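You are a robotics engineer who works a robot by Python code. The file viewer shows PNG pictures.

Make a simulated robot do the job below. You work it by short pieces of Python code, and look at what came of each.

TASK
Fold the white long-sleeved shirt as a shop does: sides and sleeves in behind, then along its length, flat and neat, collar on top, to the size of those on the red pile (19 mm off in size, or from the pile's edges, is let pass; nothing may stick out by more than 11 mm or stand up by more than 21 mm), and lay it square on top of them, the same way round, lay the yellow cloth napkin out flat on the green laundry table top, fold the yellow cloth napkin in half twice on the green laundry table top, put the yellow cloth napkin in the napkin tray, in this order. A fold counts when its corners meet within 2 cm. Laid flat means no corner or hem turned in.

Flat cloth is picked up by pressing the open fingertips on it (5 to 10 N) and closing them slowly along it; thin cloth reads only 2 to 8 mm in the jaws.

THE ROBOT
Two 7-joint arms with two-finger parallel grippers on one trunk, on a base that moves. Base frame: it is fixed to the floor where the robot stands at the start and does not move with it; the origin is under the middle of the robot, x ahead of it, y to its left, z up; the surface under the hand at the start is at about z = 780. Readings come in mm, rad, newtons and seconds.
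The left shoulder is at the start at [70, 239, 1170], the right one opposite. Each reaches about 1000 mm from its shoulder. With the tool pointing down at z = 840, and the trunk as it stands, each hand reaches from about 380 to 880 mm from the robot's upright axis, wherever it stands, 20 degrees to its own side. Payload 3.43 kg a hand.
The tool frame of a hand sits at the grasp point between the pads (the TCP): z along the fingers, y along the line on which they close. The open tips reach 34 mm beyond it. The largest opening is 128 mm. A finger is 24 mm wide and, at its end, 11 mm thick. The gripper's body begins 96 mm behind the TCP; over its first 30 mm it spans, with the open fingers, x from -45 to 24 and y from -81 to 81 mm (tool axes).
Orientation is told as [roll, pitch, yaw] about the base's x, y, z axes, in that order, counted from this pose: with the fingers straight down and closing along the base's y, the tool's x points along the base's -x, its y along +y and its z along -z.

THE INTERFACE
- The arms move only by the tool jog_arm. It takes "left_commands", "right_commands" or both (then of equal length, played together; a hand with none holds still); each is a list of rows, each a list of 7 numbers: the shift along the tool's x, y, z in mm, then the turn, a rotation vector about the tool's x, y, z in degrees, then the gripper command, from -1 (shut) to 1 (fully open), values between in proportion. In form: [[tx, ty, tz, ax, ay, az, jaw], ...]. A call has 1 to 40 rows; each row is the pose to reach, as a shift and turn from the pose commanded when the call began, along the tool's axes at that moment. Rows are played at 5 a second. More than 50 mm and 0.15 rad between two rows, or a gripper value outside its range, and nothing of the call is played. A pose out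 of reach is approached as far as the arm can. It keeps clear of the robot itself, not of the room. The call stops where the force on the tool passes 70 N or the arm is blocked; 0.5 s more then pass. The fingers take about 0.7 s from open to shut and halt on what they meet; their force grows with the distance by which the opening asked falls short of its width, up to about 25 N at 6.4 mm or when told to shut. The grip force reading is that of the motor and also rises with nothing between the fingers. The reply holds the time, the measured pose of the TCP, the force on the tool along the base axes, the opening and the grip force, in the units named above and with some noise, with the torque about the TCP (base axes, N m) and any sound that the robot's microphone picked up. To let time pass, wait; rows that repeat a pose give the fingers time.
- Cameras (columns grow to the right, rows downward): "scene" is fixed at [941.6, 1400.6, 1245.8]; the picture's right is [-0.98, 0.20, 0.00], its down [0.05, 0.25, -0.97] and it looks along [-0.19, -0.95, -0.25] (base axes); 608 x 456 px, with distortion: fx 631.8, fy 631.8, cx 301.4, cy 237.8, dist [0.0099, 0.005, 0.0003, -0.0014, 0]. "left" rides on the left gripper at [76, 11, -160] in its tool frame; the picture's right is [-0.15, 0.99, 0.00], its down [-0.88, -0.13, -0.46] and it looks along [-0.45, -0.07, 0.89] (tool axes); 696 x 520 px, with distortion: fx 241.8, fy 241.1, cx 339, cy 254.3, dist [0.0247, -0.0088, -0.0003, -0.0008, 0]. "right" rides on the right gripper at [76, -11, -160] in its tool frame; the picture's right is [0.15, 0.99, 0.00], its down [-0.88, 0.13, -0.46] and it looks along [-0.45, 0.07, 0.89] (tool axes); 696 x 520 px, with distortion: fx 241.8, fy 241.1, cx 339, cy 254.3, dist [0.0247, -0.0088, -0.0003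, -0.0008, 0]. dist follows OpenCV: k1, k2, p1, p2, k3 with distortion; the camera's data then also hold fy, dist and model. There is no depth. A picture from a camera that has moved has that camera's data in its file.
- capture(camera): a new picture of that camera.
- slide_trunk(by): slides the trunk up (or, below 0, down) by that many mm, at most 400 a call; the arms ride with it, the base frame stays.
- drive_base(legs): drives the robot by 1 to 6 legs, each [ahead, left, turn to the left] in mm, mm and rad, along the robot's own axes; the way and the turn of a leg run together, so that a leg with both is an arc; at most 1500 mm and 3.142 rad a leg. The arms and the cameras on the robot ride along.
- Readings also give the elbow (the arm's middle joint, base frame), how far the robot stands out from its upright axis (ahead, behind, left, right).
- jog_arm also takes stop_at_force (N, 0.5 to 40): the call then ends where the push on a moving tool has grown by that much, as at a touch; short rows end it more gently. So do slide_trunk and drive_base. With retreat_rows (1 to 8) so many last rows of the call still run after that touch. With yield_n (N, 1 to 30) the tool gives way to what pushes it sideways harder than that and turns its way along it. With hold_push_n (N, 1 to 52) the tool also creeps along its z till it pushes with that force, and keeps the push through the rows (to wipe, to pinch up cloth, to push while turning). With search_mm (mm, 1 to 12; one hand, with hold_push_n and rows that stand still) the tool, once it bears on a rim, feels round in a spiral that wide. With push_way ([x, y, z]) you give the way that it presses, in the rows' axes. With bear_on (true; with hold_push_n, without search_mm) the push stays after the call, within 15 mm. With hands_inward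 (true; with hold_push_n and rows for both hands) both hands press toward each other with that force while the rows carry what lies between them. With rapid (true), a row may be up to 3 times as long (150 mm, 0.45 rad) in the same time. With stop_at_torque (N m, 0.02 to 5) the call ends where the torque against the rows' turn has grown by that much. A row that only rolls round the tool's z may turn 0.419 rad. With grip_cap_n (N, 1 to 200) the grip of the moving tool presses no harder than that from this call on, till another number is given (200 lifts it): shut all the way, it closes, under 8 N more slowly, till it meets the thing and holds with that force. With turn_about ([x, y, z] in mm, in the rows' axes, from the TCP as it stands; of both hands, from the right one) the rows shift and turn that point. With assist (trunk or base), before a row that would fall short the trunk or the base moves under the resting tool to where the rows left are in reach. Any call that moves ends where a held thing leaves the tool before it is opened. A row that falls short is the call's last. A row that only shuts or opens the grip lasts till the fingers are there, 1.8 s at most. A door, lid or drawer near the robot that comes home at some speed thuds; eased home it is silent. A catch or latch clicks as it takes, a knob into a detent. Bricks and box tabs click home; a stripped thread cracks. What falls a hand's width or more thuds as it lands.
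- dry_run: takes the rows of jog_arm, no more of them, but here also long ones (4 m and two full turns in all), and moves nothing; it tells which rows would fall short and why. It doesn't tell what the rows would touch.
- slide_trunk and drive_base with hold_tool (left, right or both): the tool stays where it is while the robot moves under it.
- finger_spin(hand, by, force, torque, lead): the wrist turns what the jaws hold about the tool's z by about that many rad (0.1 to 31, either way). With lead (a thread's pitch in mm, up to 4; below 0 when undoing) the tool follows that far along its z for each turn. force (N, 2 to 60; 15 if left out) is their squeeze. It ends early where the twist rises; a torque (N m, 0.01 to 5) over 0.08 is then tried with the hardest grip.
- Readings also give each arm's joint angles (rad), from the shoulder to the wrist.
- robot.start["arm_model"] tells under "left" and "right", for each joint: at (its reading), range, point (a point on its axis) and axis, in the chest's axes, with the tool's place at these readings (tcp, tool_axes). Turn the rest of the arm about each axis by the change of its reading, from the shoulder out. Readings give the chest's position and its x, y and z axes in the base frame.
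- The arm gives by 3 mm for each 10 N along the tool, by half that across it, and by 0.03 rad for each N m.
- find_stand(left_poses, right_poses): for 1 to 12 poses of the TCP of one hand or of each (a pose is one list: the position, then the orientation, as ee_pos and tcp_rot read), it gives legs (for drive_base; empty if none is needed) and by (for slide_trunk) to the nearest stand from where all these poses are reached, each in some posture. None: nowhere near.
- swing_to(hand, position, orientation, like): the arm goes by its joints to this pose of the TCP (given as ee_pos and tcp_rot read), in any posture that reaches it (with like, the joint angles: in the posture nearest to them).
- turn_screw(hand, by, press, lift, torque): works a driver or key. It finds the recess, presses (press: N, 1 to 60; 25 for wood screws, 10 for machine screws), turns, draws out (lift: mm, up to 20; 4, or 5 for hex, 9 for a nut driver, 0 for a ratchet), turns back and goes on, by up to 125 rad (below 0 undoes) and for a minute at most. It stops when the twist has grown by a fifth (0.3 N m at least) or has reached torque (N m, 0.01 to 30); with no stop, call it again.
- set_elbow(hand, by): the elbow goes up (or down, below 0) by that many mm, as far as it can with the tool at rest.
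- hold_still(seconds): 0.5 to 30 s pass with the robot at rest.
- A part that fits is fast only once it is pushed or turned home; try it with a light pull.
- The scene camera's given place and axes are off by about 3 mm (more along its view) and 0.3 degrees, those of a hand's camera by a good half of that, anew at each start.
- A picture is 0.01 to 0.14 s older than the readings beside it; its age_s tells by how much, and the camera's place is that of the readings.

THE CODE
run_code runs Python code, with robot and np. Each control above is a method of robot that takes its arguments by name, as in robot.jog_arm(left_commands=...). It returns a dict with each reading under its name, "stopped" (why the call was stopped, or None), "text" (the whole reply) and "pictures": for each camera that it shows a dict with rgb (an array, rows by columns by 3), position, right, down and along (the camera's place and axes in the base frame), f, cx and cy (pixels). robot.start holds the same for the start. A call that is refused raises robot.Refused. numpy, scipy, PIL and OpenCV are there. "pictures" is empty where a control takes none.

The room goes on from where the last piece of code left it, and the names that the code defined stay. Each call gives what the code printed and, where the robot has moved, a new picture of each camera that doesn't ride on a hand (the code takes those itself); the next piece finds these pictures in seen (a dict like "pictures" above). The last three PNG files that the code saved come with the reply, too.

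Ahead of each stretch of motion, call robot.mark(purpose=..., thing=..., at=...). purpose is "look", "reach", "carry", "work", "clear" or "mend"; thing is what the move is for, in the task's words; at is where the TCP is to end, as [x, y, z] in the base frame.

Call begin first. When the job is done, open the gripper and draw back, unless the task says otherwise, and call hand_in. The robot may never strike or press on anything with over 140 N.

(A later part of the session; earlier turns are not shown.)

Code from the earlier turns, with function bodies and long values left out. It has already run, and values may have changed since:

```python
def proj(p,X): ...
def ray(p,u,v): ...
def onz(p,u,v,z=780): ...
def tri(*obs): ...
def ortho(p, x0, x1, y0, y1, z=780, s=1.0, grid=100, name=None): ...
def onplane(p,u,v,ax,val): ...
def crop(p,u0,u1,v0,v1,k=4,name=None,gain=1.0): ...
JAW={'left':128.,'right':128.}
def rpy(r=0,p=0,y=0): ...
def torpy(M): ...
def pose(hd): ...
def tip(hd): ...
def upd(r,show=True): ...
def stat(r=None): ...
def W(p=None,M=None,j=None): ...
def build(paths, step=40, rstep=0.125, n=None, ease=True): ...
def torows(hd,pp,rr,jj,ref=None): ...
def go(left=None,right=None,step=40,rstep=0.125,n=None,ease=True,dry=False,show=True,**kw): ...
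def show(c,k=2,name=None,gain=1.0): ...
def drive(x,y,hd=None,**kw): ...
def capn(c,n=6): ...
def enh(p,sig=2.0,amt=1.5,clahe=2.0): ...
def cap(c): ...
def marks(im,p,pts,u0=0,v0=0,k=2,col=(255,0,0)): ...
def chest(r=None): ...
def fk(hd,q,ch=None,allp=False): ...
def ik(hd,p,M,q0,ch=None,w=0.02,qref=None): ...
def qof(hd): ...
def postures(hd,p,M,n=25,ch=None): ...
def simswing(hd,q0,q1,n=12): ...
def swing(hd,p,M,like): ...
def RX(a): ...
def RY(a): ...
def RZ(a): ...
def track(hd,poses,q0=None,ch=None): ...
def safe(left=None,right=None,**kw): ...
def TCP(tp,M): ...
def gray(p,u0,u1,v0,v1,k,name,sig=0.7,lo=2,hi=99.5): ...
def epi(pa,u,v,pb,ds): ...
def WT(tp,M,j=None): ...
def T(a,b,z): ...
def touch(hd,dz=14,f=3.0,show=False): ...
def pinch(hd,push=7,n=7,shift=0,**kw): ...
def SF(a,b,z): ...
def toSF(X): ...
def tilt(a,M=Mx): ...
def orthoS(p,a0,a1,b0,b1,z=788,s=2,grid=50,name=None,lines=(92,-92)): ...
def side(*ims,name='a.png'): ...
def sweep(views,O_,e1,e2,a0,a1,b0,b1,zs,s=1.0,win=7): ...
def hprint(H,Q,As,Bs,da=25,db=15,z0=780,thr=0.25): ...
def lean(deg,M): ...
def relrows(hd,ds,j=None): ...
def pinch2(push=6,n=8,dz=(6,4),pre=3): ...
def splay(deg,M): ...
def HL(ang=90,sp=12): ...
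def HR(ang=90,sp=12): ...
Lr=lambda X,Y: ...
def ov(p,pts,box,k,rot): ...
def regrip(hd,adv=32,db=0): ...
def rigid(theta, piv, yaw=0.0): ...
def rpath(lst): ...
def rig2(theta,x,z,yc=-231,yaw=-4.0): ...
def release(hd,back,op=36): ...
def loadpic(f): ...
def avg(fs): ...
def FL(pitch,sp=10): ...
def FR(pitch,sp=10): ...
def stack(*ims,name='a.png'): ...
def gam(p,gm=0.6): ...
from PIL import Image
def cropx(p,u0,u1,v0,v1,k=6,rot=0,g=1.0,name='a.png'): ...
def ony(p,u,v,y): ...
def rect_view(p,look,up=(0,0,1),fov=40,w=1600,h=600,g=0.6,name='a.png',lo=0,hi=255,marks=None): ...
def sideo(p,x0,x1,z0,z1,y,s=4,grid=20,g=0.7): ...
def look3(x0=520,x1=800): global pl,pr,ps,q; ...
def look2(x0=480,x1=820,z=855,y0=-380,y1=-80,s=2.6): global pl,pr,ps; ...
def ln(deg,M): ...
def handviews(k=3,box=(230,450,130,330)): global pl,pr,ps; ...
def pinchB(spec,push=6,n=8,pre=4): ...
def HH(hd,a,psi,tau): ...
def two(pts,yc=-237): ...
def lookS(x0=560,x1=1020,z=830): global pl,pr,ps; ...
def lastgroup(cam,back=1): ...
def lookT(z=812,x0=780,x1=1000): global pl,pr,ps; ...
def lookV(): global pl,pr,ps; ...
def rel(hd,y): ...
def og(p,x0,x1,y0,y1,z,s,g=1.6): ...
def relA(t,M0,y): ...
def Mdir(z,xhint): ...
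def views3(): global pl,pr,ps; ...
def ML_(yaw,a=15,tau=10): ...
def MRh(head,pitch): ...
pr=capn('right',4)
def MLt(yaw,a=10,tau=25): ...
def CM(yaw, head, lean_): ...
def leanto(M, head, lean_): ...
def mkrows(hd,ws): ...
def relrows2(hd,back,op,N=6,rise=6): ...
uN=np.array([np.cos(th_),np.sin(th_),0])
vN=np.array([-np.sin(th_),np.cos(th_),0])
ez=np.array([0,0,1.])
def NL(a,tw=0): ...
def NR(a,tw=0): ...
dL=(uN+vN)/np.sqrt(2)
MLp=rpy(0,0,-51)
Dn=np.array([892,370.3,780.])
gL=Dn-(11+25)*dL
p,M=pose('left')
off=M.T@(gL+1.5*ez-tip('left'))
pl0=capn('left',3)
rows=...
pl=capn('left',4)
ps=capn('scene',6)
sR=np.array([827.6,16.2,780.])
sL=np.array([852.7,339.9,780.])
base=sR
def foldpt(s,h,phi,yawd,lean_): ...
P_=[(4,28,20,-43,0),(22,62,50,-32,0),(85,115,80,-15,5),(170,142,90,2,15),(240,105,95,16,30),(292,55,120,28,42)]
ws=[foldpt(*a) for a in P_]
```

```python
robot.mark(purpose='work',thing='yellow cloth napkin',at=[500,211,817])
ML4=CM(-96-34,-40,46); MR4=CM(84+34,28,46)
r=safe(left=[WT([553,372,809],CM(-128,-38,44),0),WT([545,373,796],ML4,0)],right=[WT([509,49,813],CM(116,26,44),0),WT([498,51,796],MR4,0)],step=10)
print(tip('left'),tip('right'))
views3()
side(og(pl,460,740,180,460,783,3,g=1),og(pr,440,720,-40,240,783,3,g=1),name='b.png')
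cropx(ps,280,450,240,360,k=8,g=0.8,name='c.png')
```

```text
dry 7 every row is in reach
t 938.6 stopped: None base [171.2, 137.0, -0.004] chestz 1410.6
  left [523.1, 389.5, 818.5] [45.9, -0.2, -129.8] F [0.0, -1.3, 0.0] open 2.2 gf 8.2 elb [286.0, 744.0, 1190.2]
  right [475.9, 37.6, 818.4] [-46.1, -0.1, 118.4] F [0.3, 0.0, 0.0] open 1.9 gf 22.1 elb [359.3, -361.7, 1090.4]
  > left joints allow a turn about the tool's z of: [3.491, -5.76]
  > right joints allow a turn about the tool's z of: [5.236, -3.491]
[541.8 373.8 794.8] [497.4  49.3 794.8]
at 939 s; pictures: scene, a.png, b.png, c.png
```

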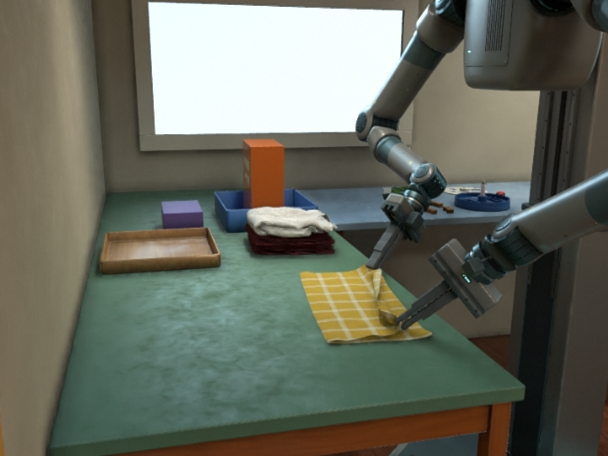

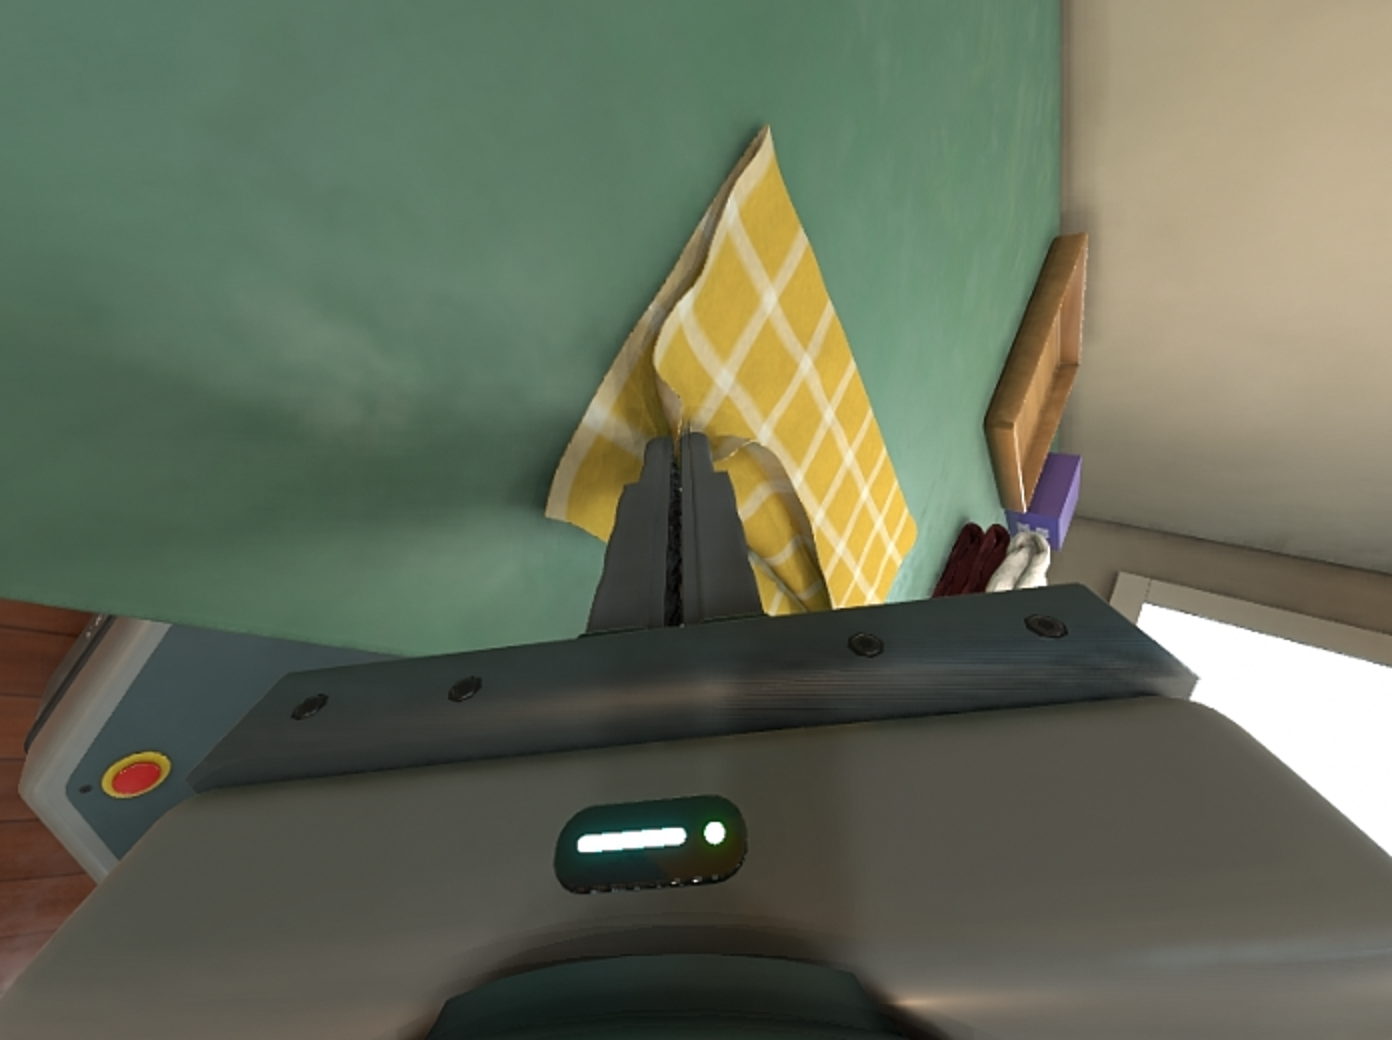

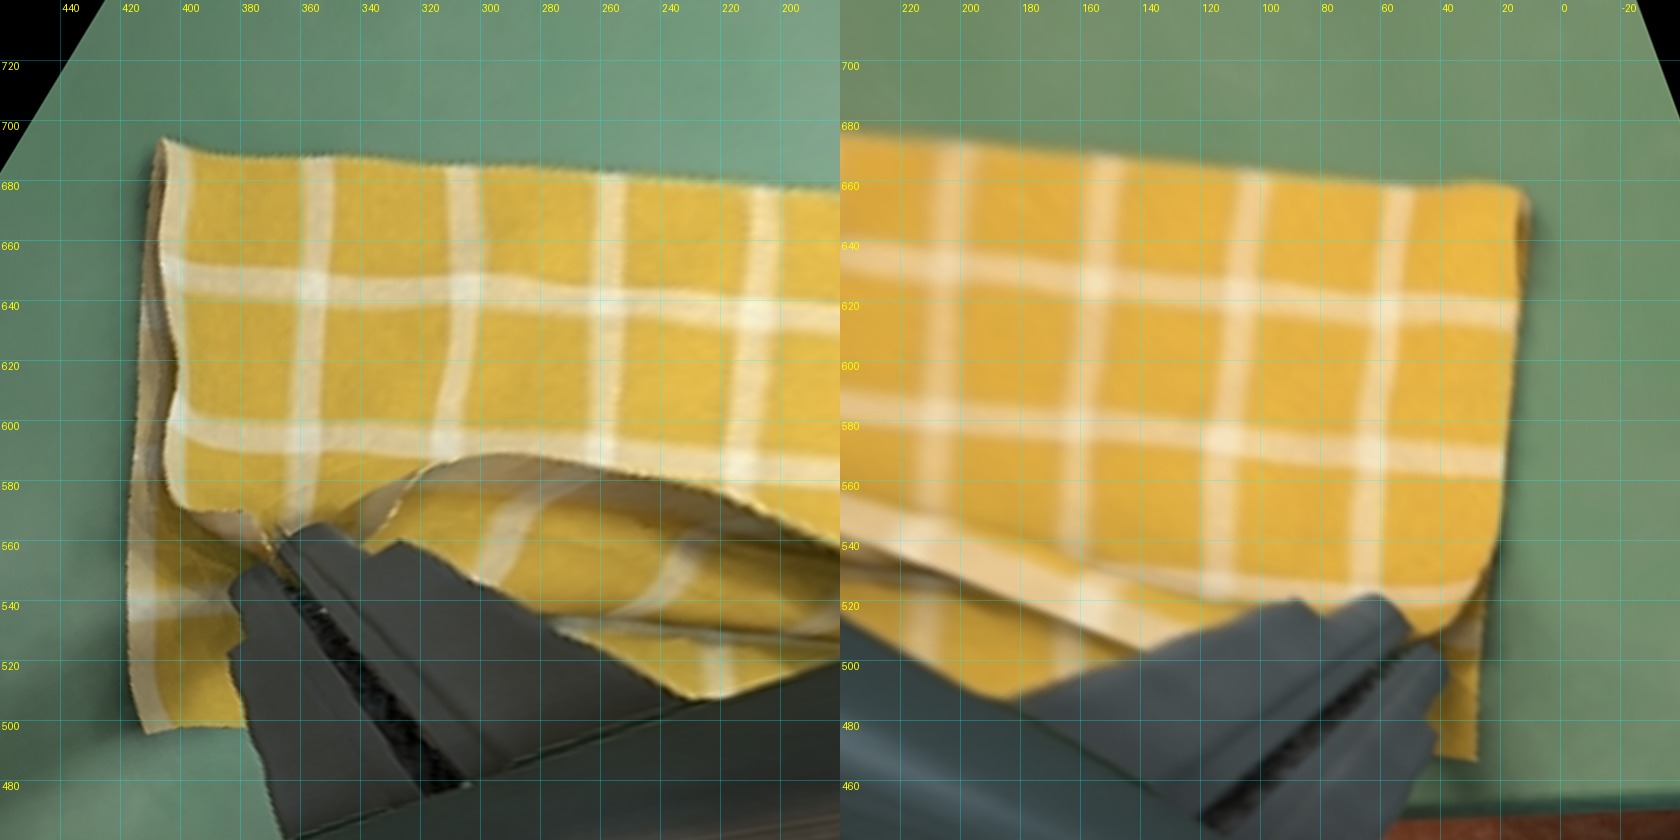

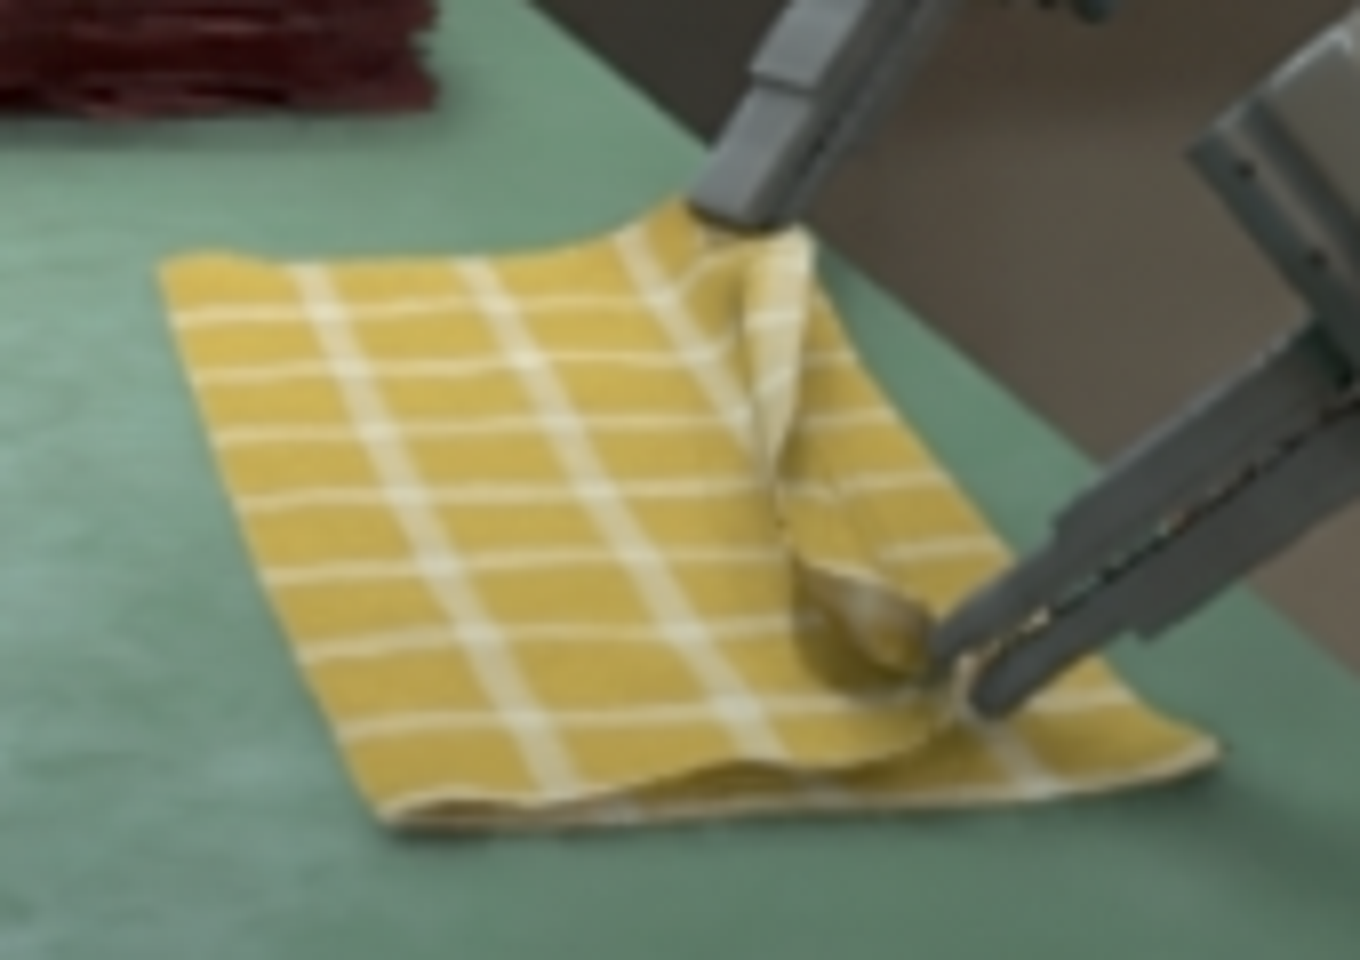

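```python
stat()
views3()
```

```text
t 938.6 stopped: None base [171.2, 137.0, -0.004] chestz 1410.6
  left [523.1, 389.5, 818.5] [45.9, -0.2, -129.8] F [0.0, -1.3, 0.0] open 2.2 gf 8.2 elb [286.0, 744.0, 1190.2]
  right [475.9, 37.6, 818.4] [-46.1, -0.1, 118.4] F [0.3, 0.0, 0.0] open 1.9 gf 22.1 elb [359.3, -361.7, 1090.4]
  > left joints allow a turn about the tool's z of: [3.491, -5.76]
  > right joints allow a turn about the tool's z of: [5.236, -3.491]
at 939 s; pictures: a.png, b.png
```

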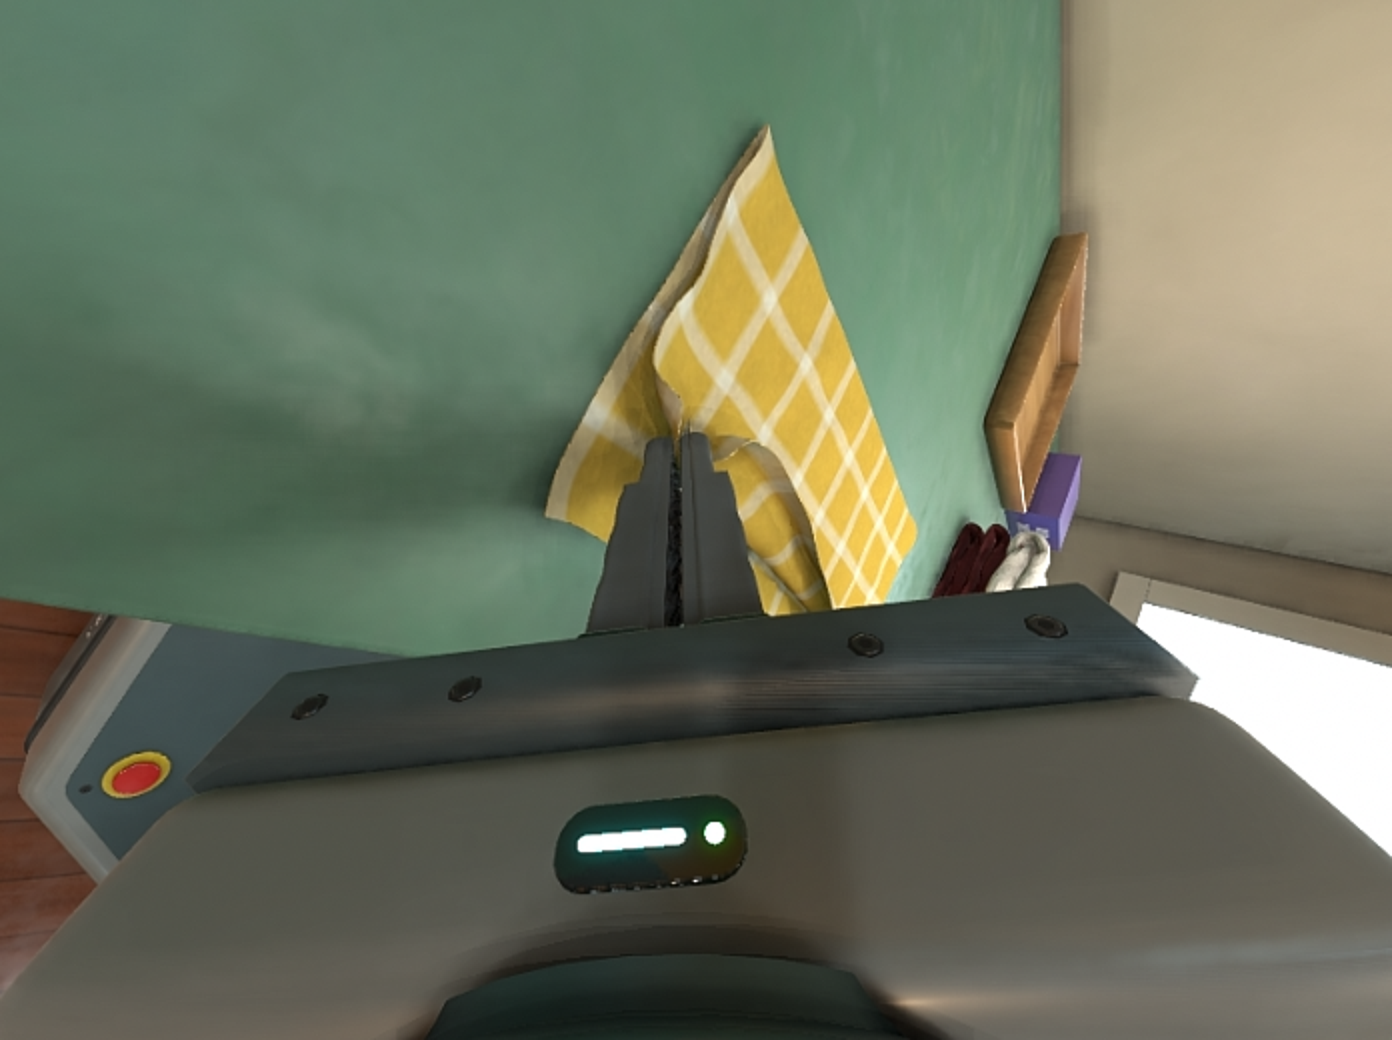

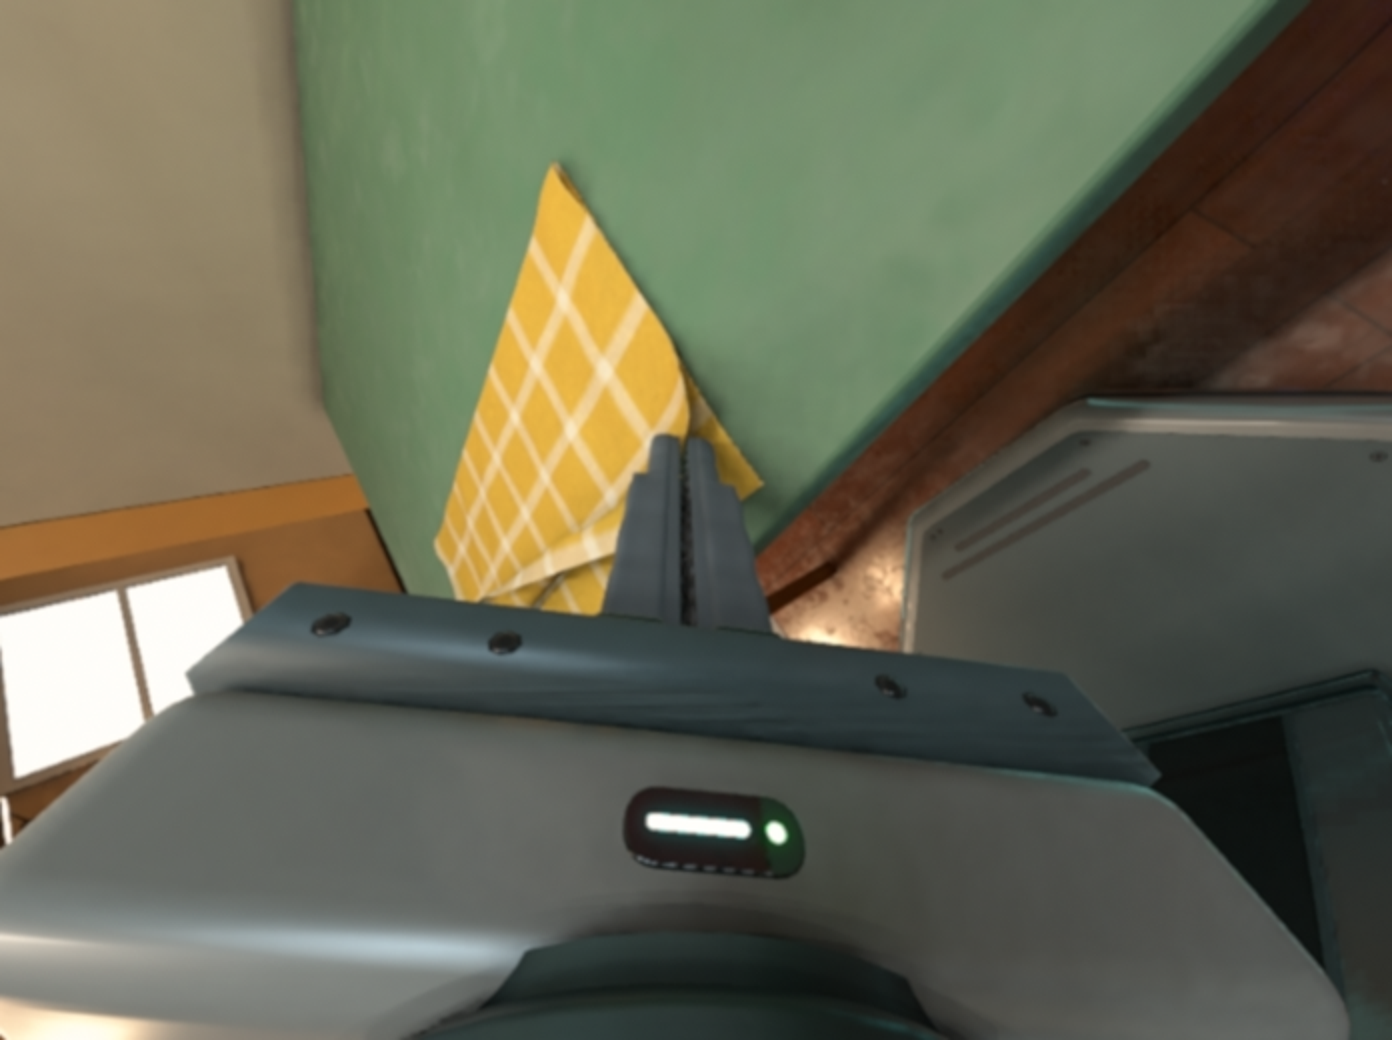

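```python
Image.fromarray(ps['rgb']).resize((1216,912),Image.BICUBIC).save('c.png')
print(proj(ps,np.array([560,220,790.])))
```

```text
[366.3824621 300.5503667]
at 939 s; pictures: c.png
```

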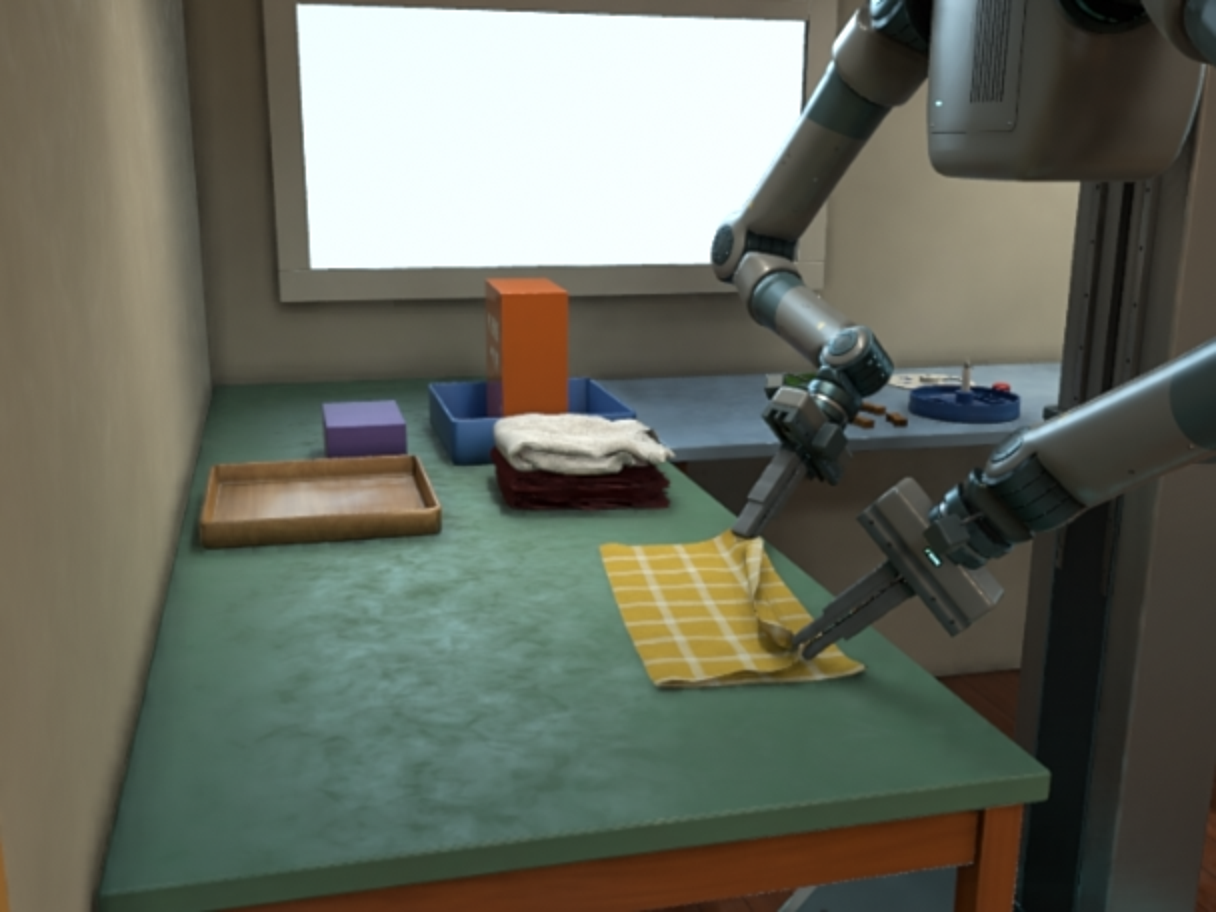

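```python
rl=relrows2('left',58,24,6,6); rr_=relrows2('right',48,24,6,6)
pL,ML=pose('left'); pR,MR=pose('right')
robot.mark(purpose='clear',thing='yellow cloth napkin',at=(pL+ML@np.array(rl[-1][:3])).round().tolist())
r=upd(robot.jog_arm(left_commands=rl,right_commands=rr_)); JAW['left']=24.;JAW['right']=24.
views3()
cropx(ps,280,460,240,360,6,name='c.png')
```

```text
t 940.9 stopped: None base [171.2, 137.0, -0.004] chestz 1410.2
  left [484.2, 422.4, 832.4] [45.8, -0.2, -130.2] F [0.1, -0.5, 0.2] open 24.2 gf 0.0 elb [253.3, 764.1, 1222.7]
  right [443.5, 19.4, 832.3] [-45.9, -0.2, 118.4] F [-0.1, -0.3, -0.3] open 24.1 gf 0.0 elb [339.3, -380.2, 1099.1]
  > left joints allow a turn about the tool's z of: [3.491, -5.934]
  > right joints allow a turn about the tool's z of: [5.411, -3.316]
at 941 s; pictures: scene, a.png, b.png, c.png
```

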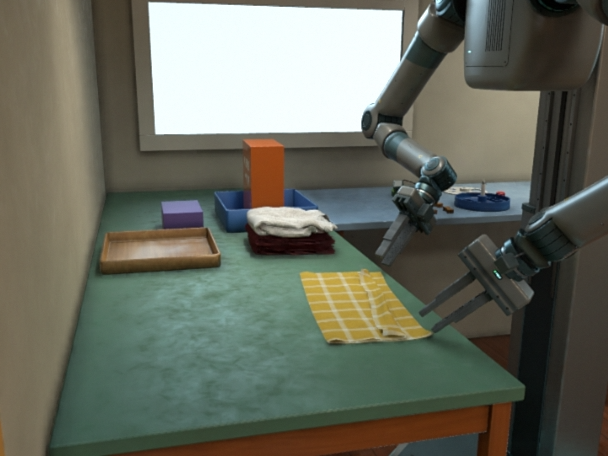

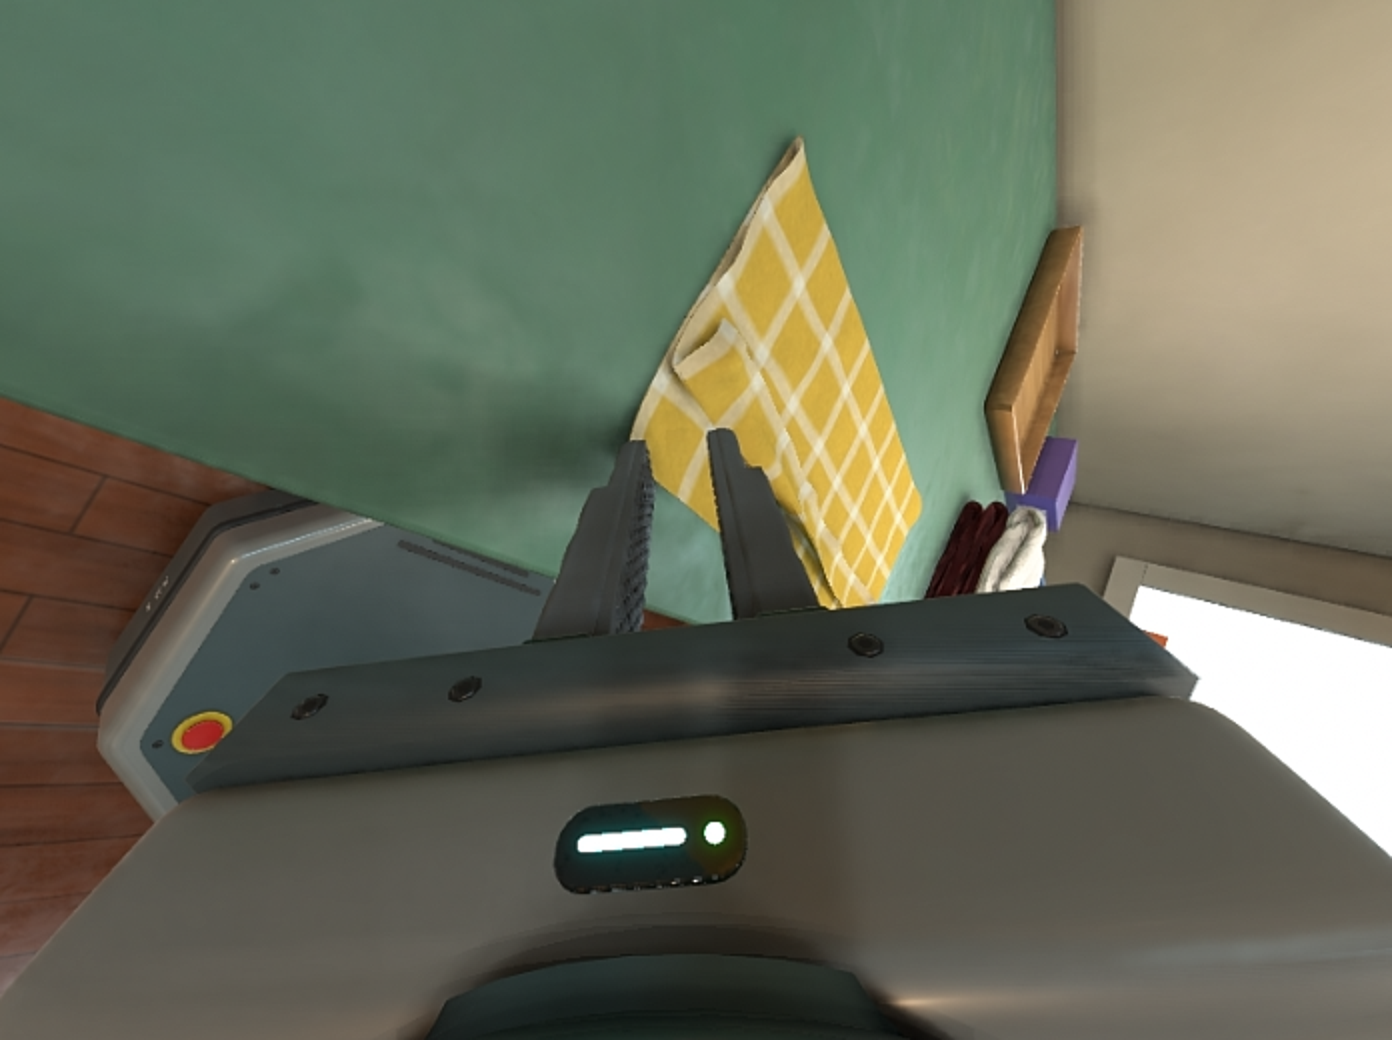

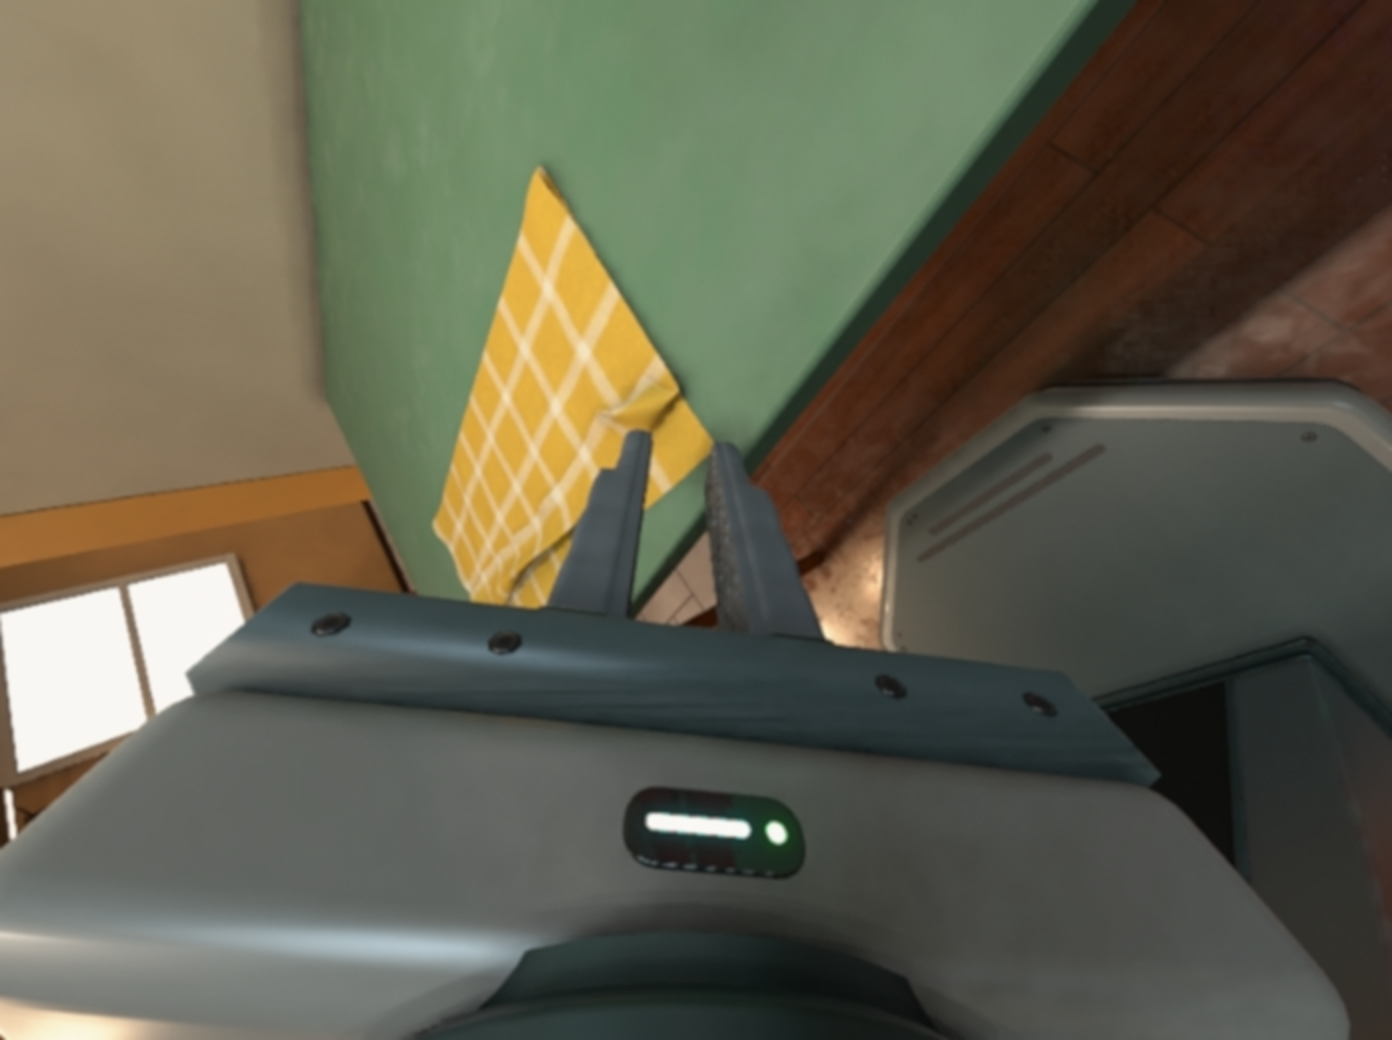

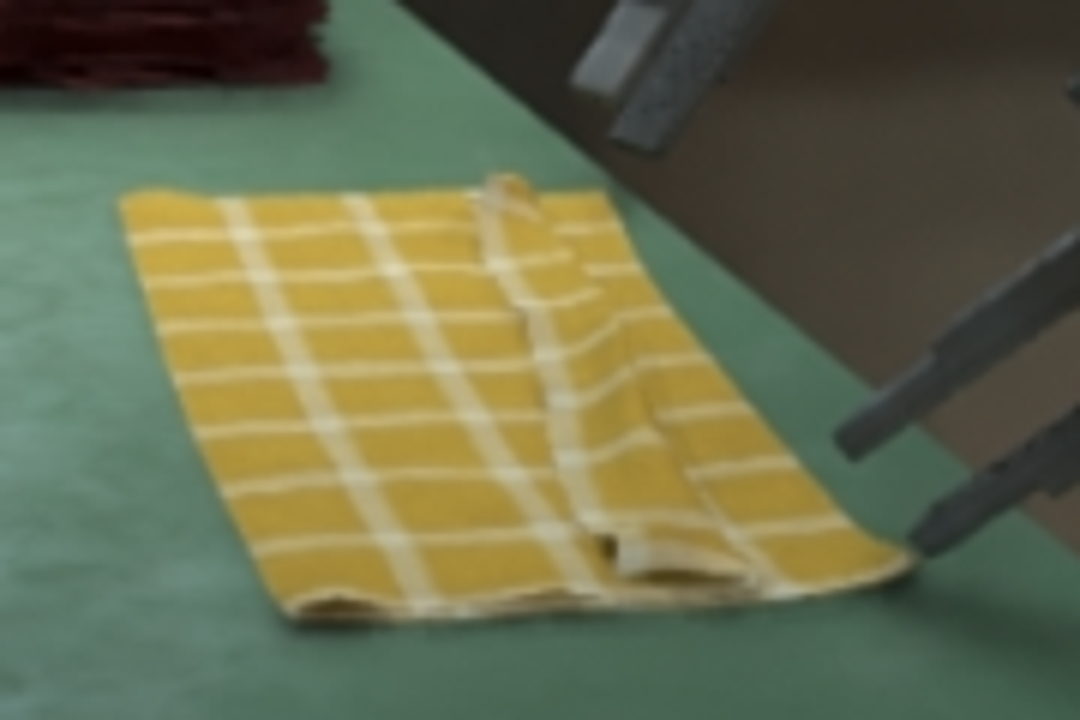

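```python
A=og(pl,430,720,-10,440,786,2.6); B=og(pr,430,720,-10,440,786,2.6)
A.save('a.png');B.save('b.png')
cropx(pl,300,430,130,270,8,name='c.png')
```

```text
at 941 s; pictures: a.png, b.png, c.png
```

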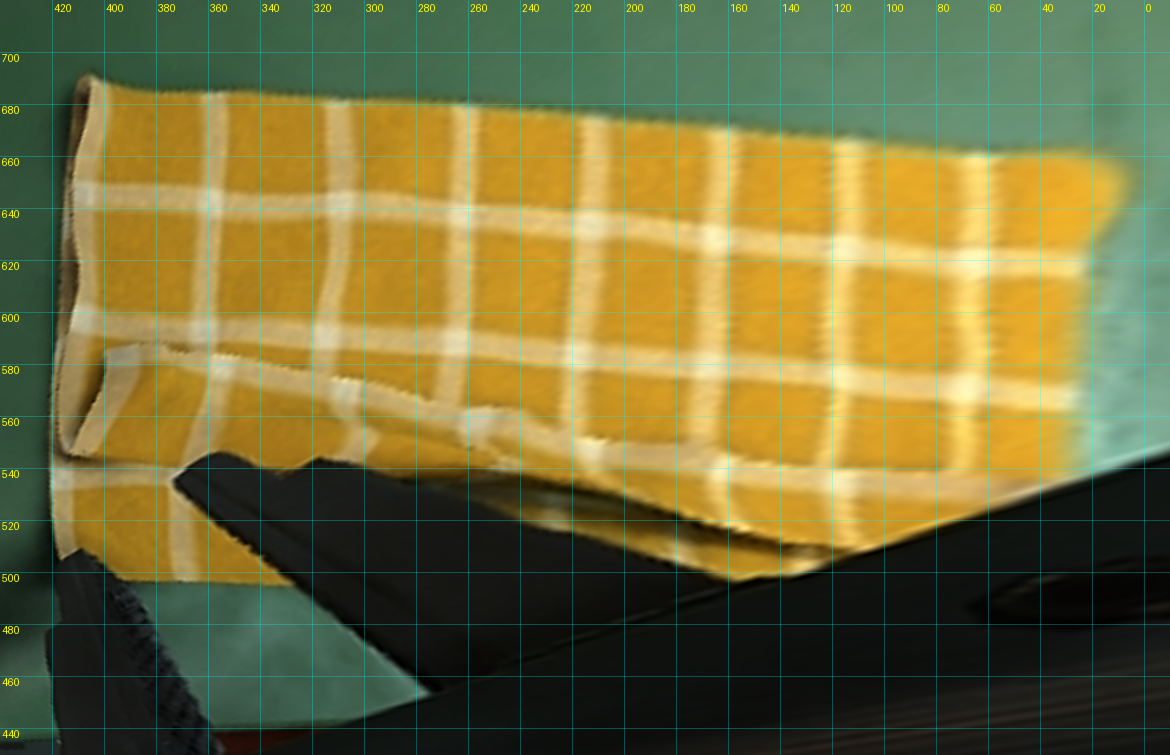

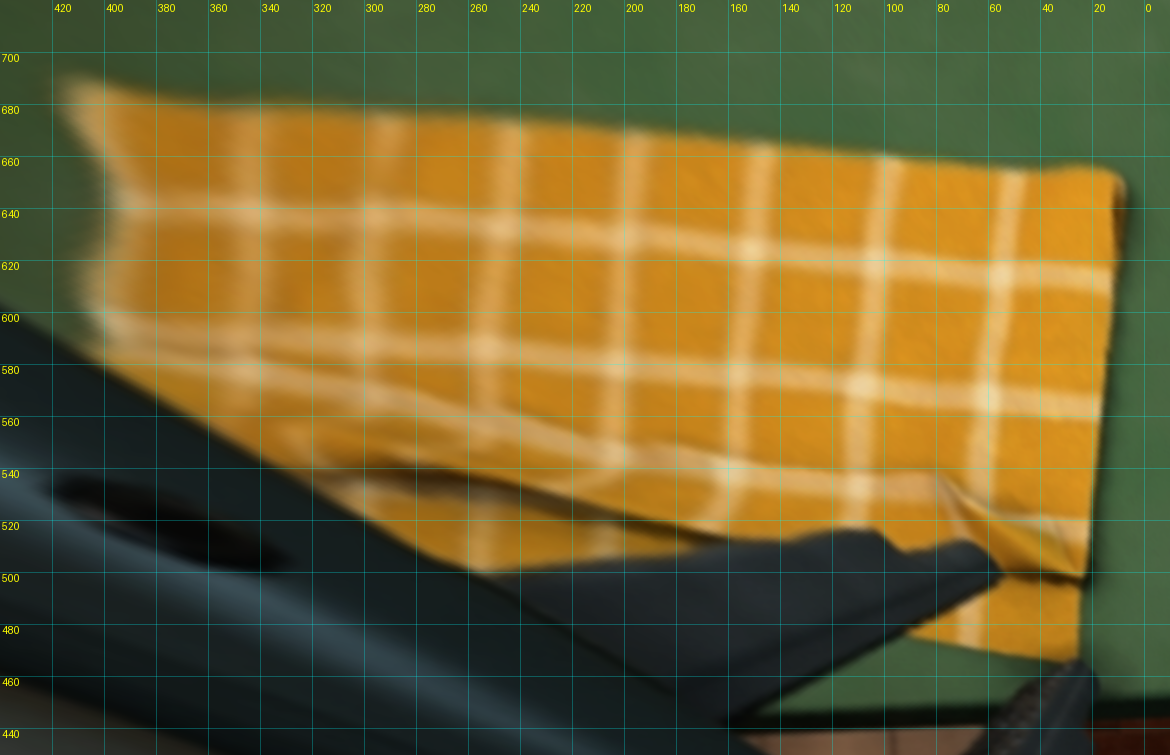

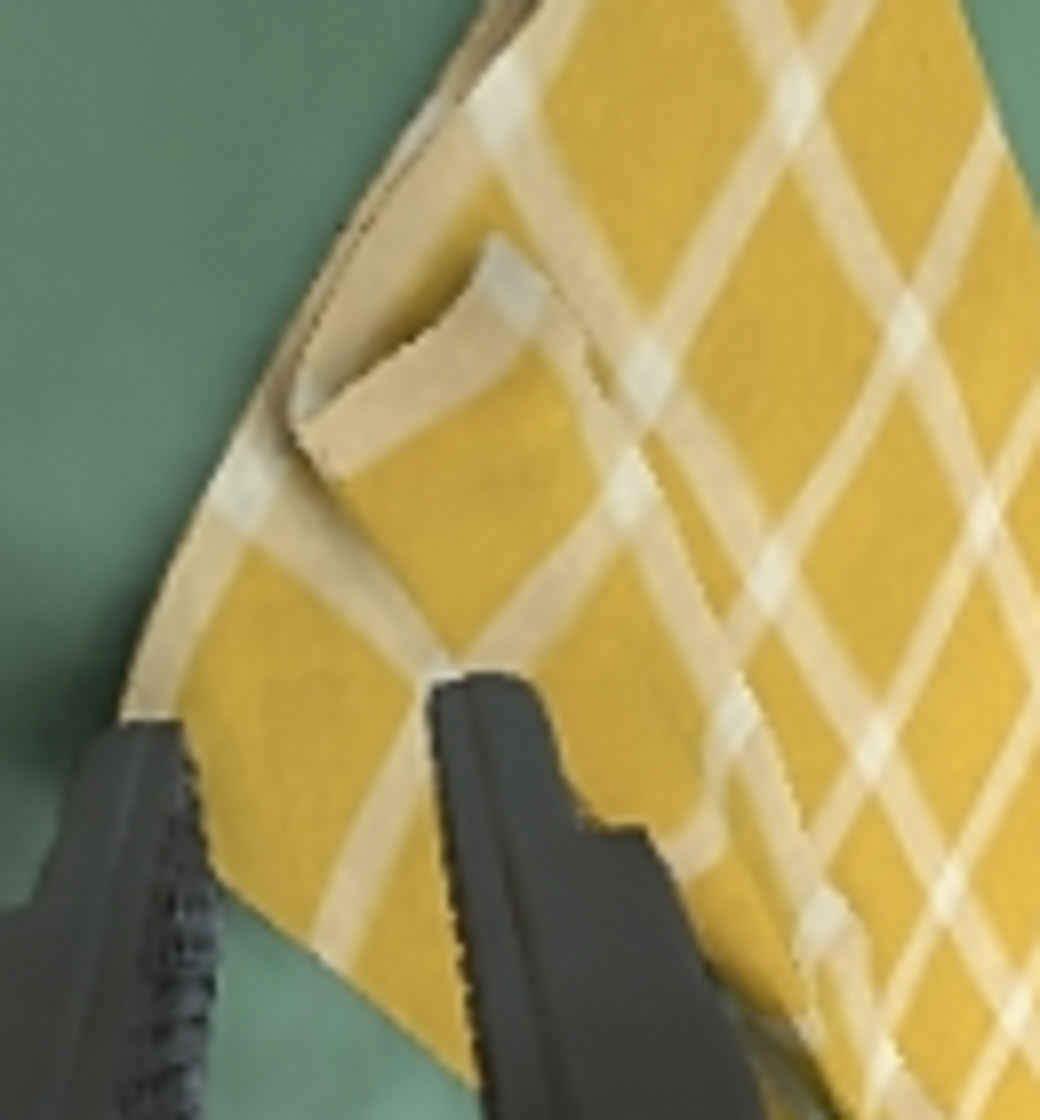

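```python
ps=capn('scene',16)
cropx(ps,365,440,305,350,14,name='a.png')
cropx(ps,340,400,255,300,16,name='b.png')
cropx(pr,280,370,165,250,11,name='c.png')
for z in (785,790,795,800,805):
    X=onz(pl,361.9,159,z); print(X,proj(ps,X).round(1),((proj(ps,X)-[365,305])*14).round())
```

```text
[586.4 397.9 785. ] [381.9 338. ] [236. 463.]
[582.4 402.4 790. ] [384.9 336.3] [279. 438.]
[578.4 407.  795. ] [388.  334.5] [322. 413.]
[574.4 411.5 800. ] [391.1 332.7] [365. 388.]
[570.4 416.  805. ] [394.2 330.9] [409. 363.]
at 941 s; pictures: a.png, b.png, c.png
```

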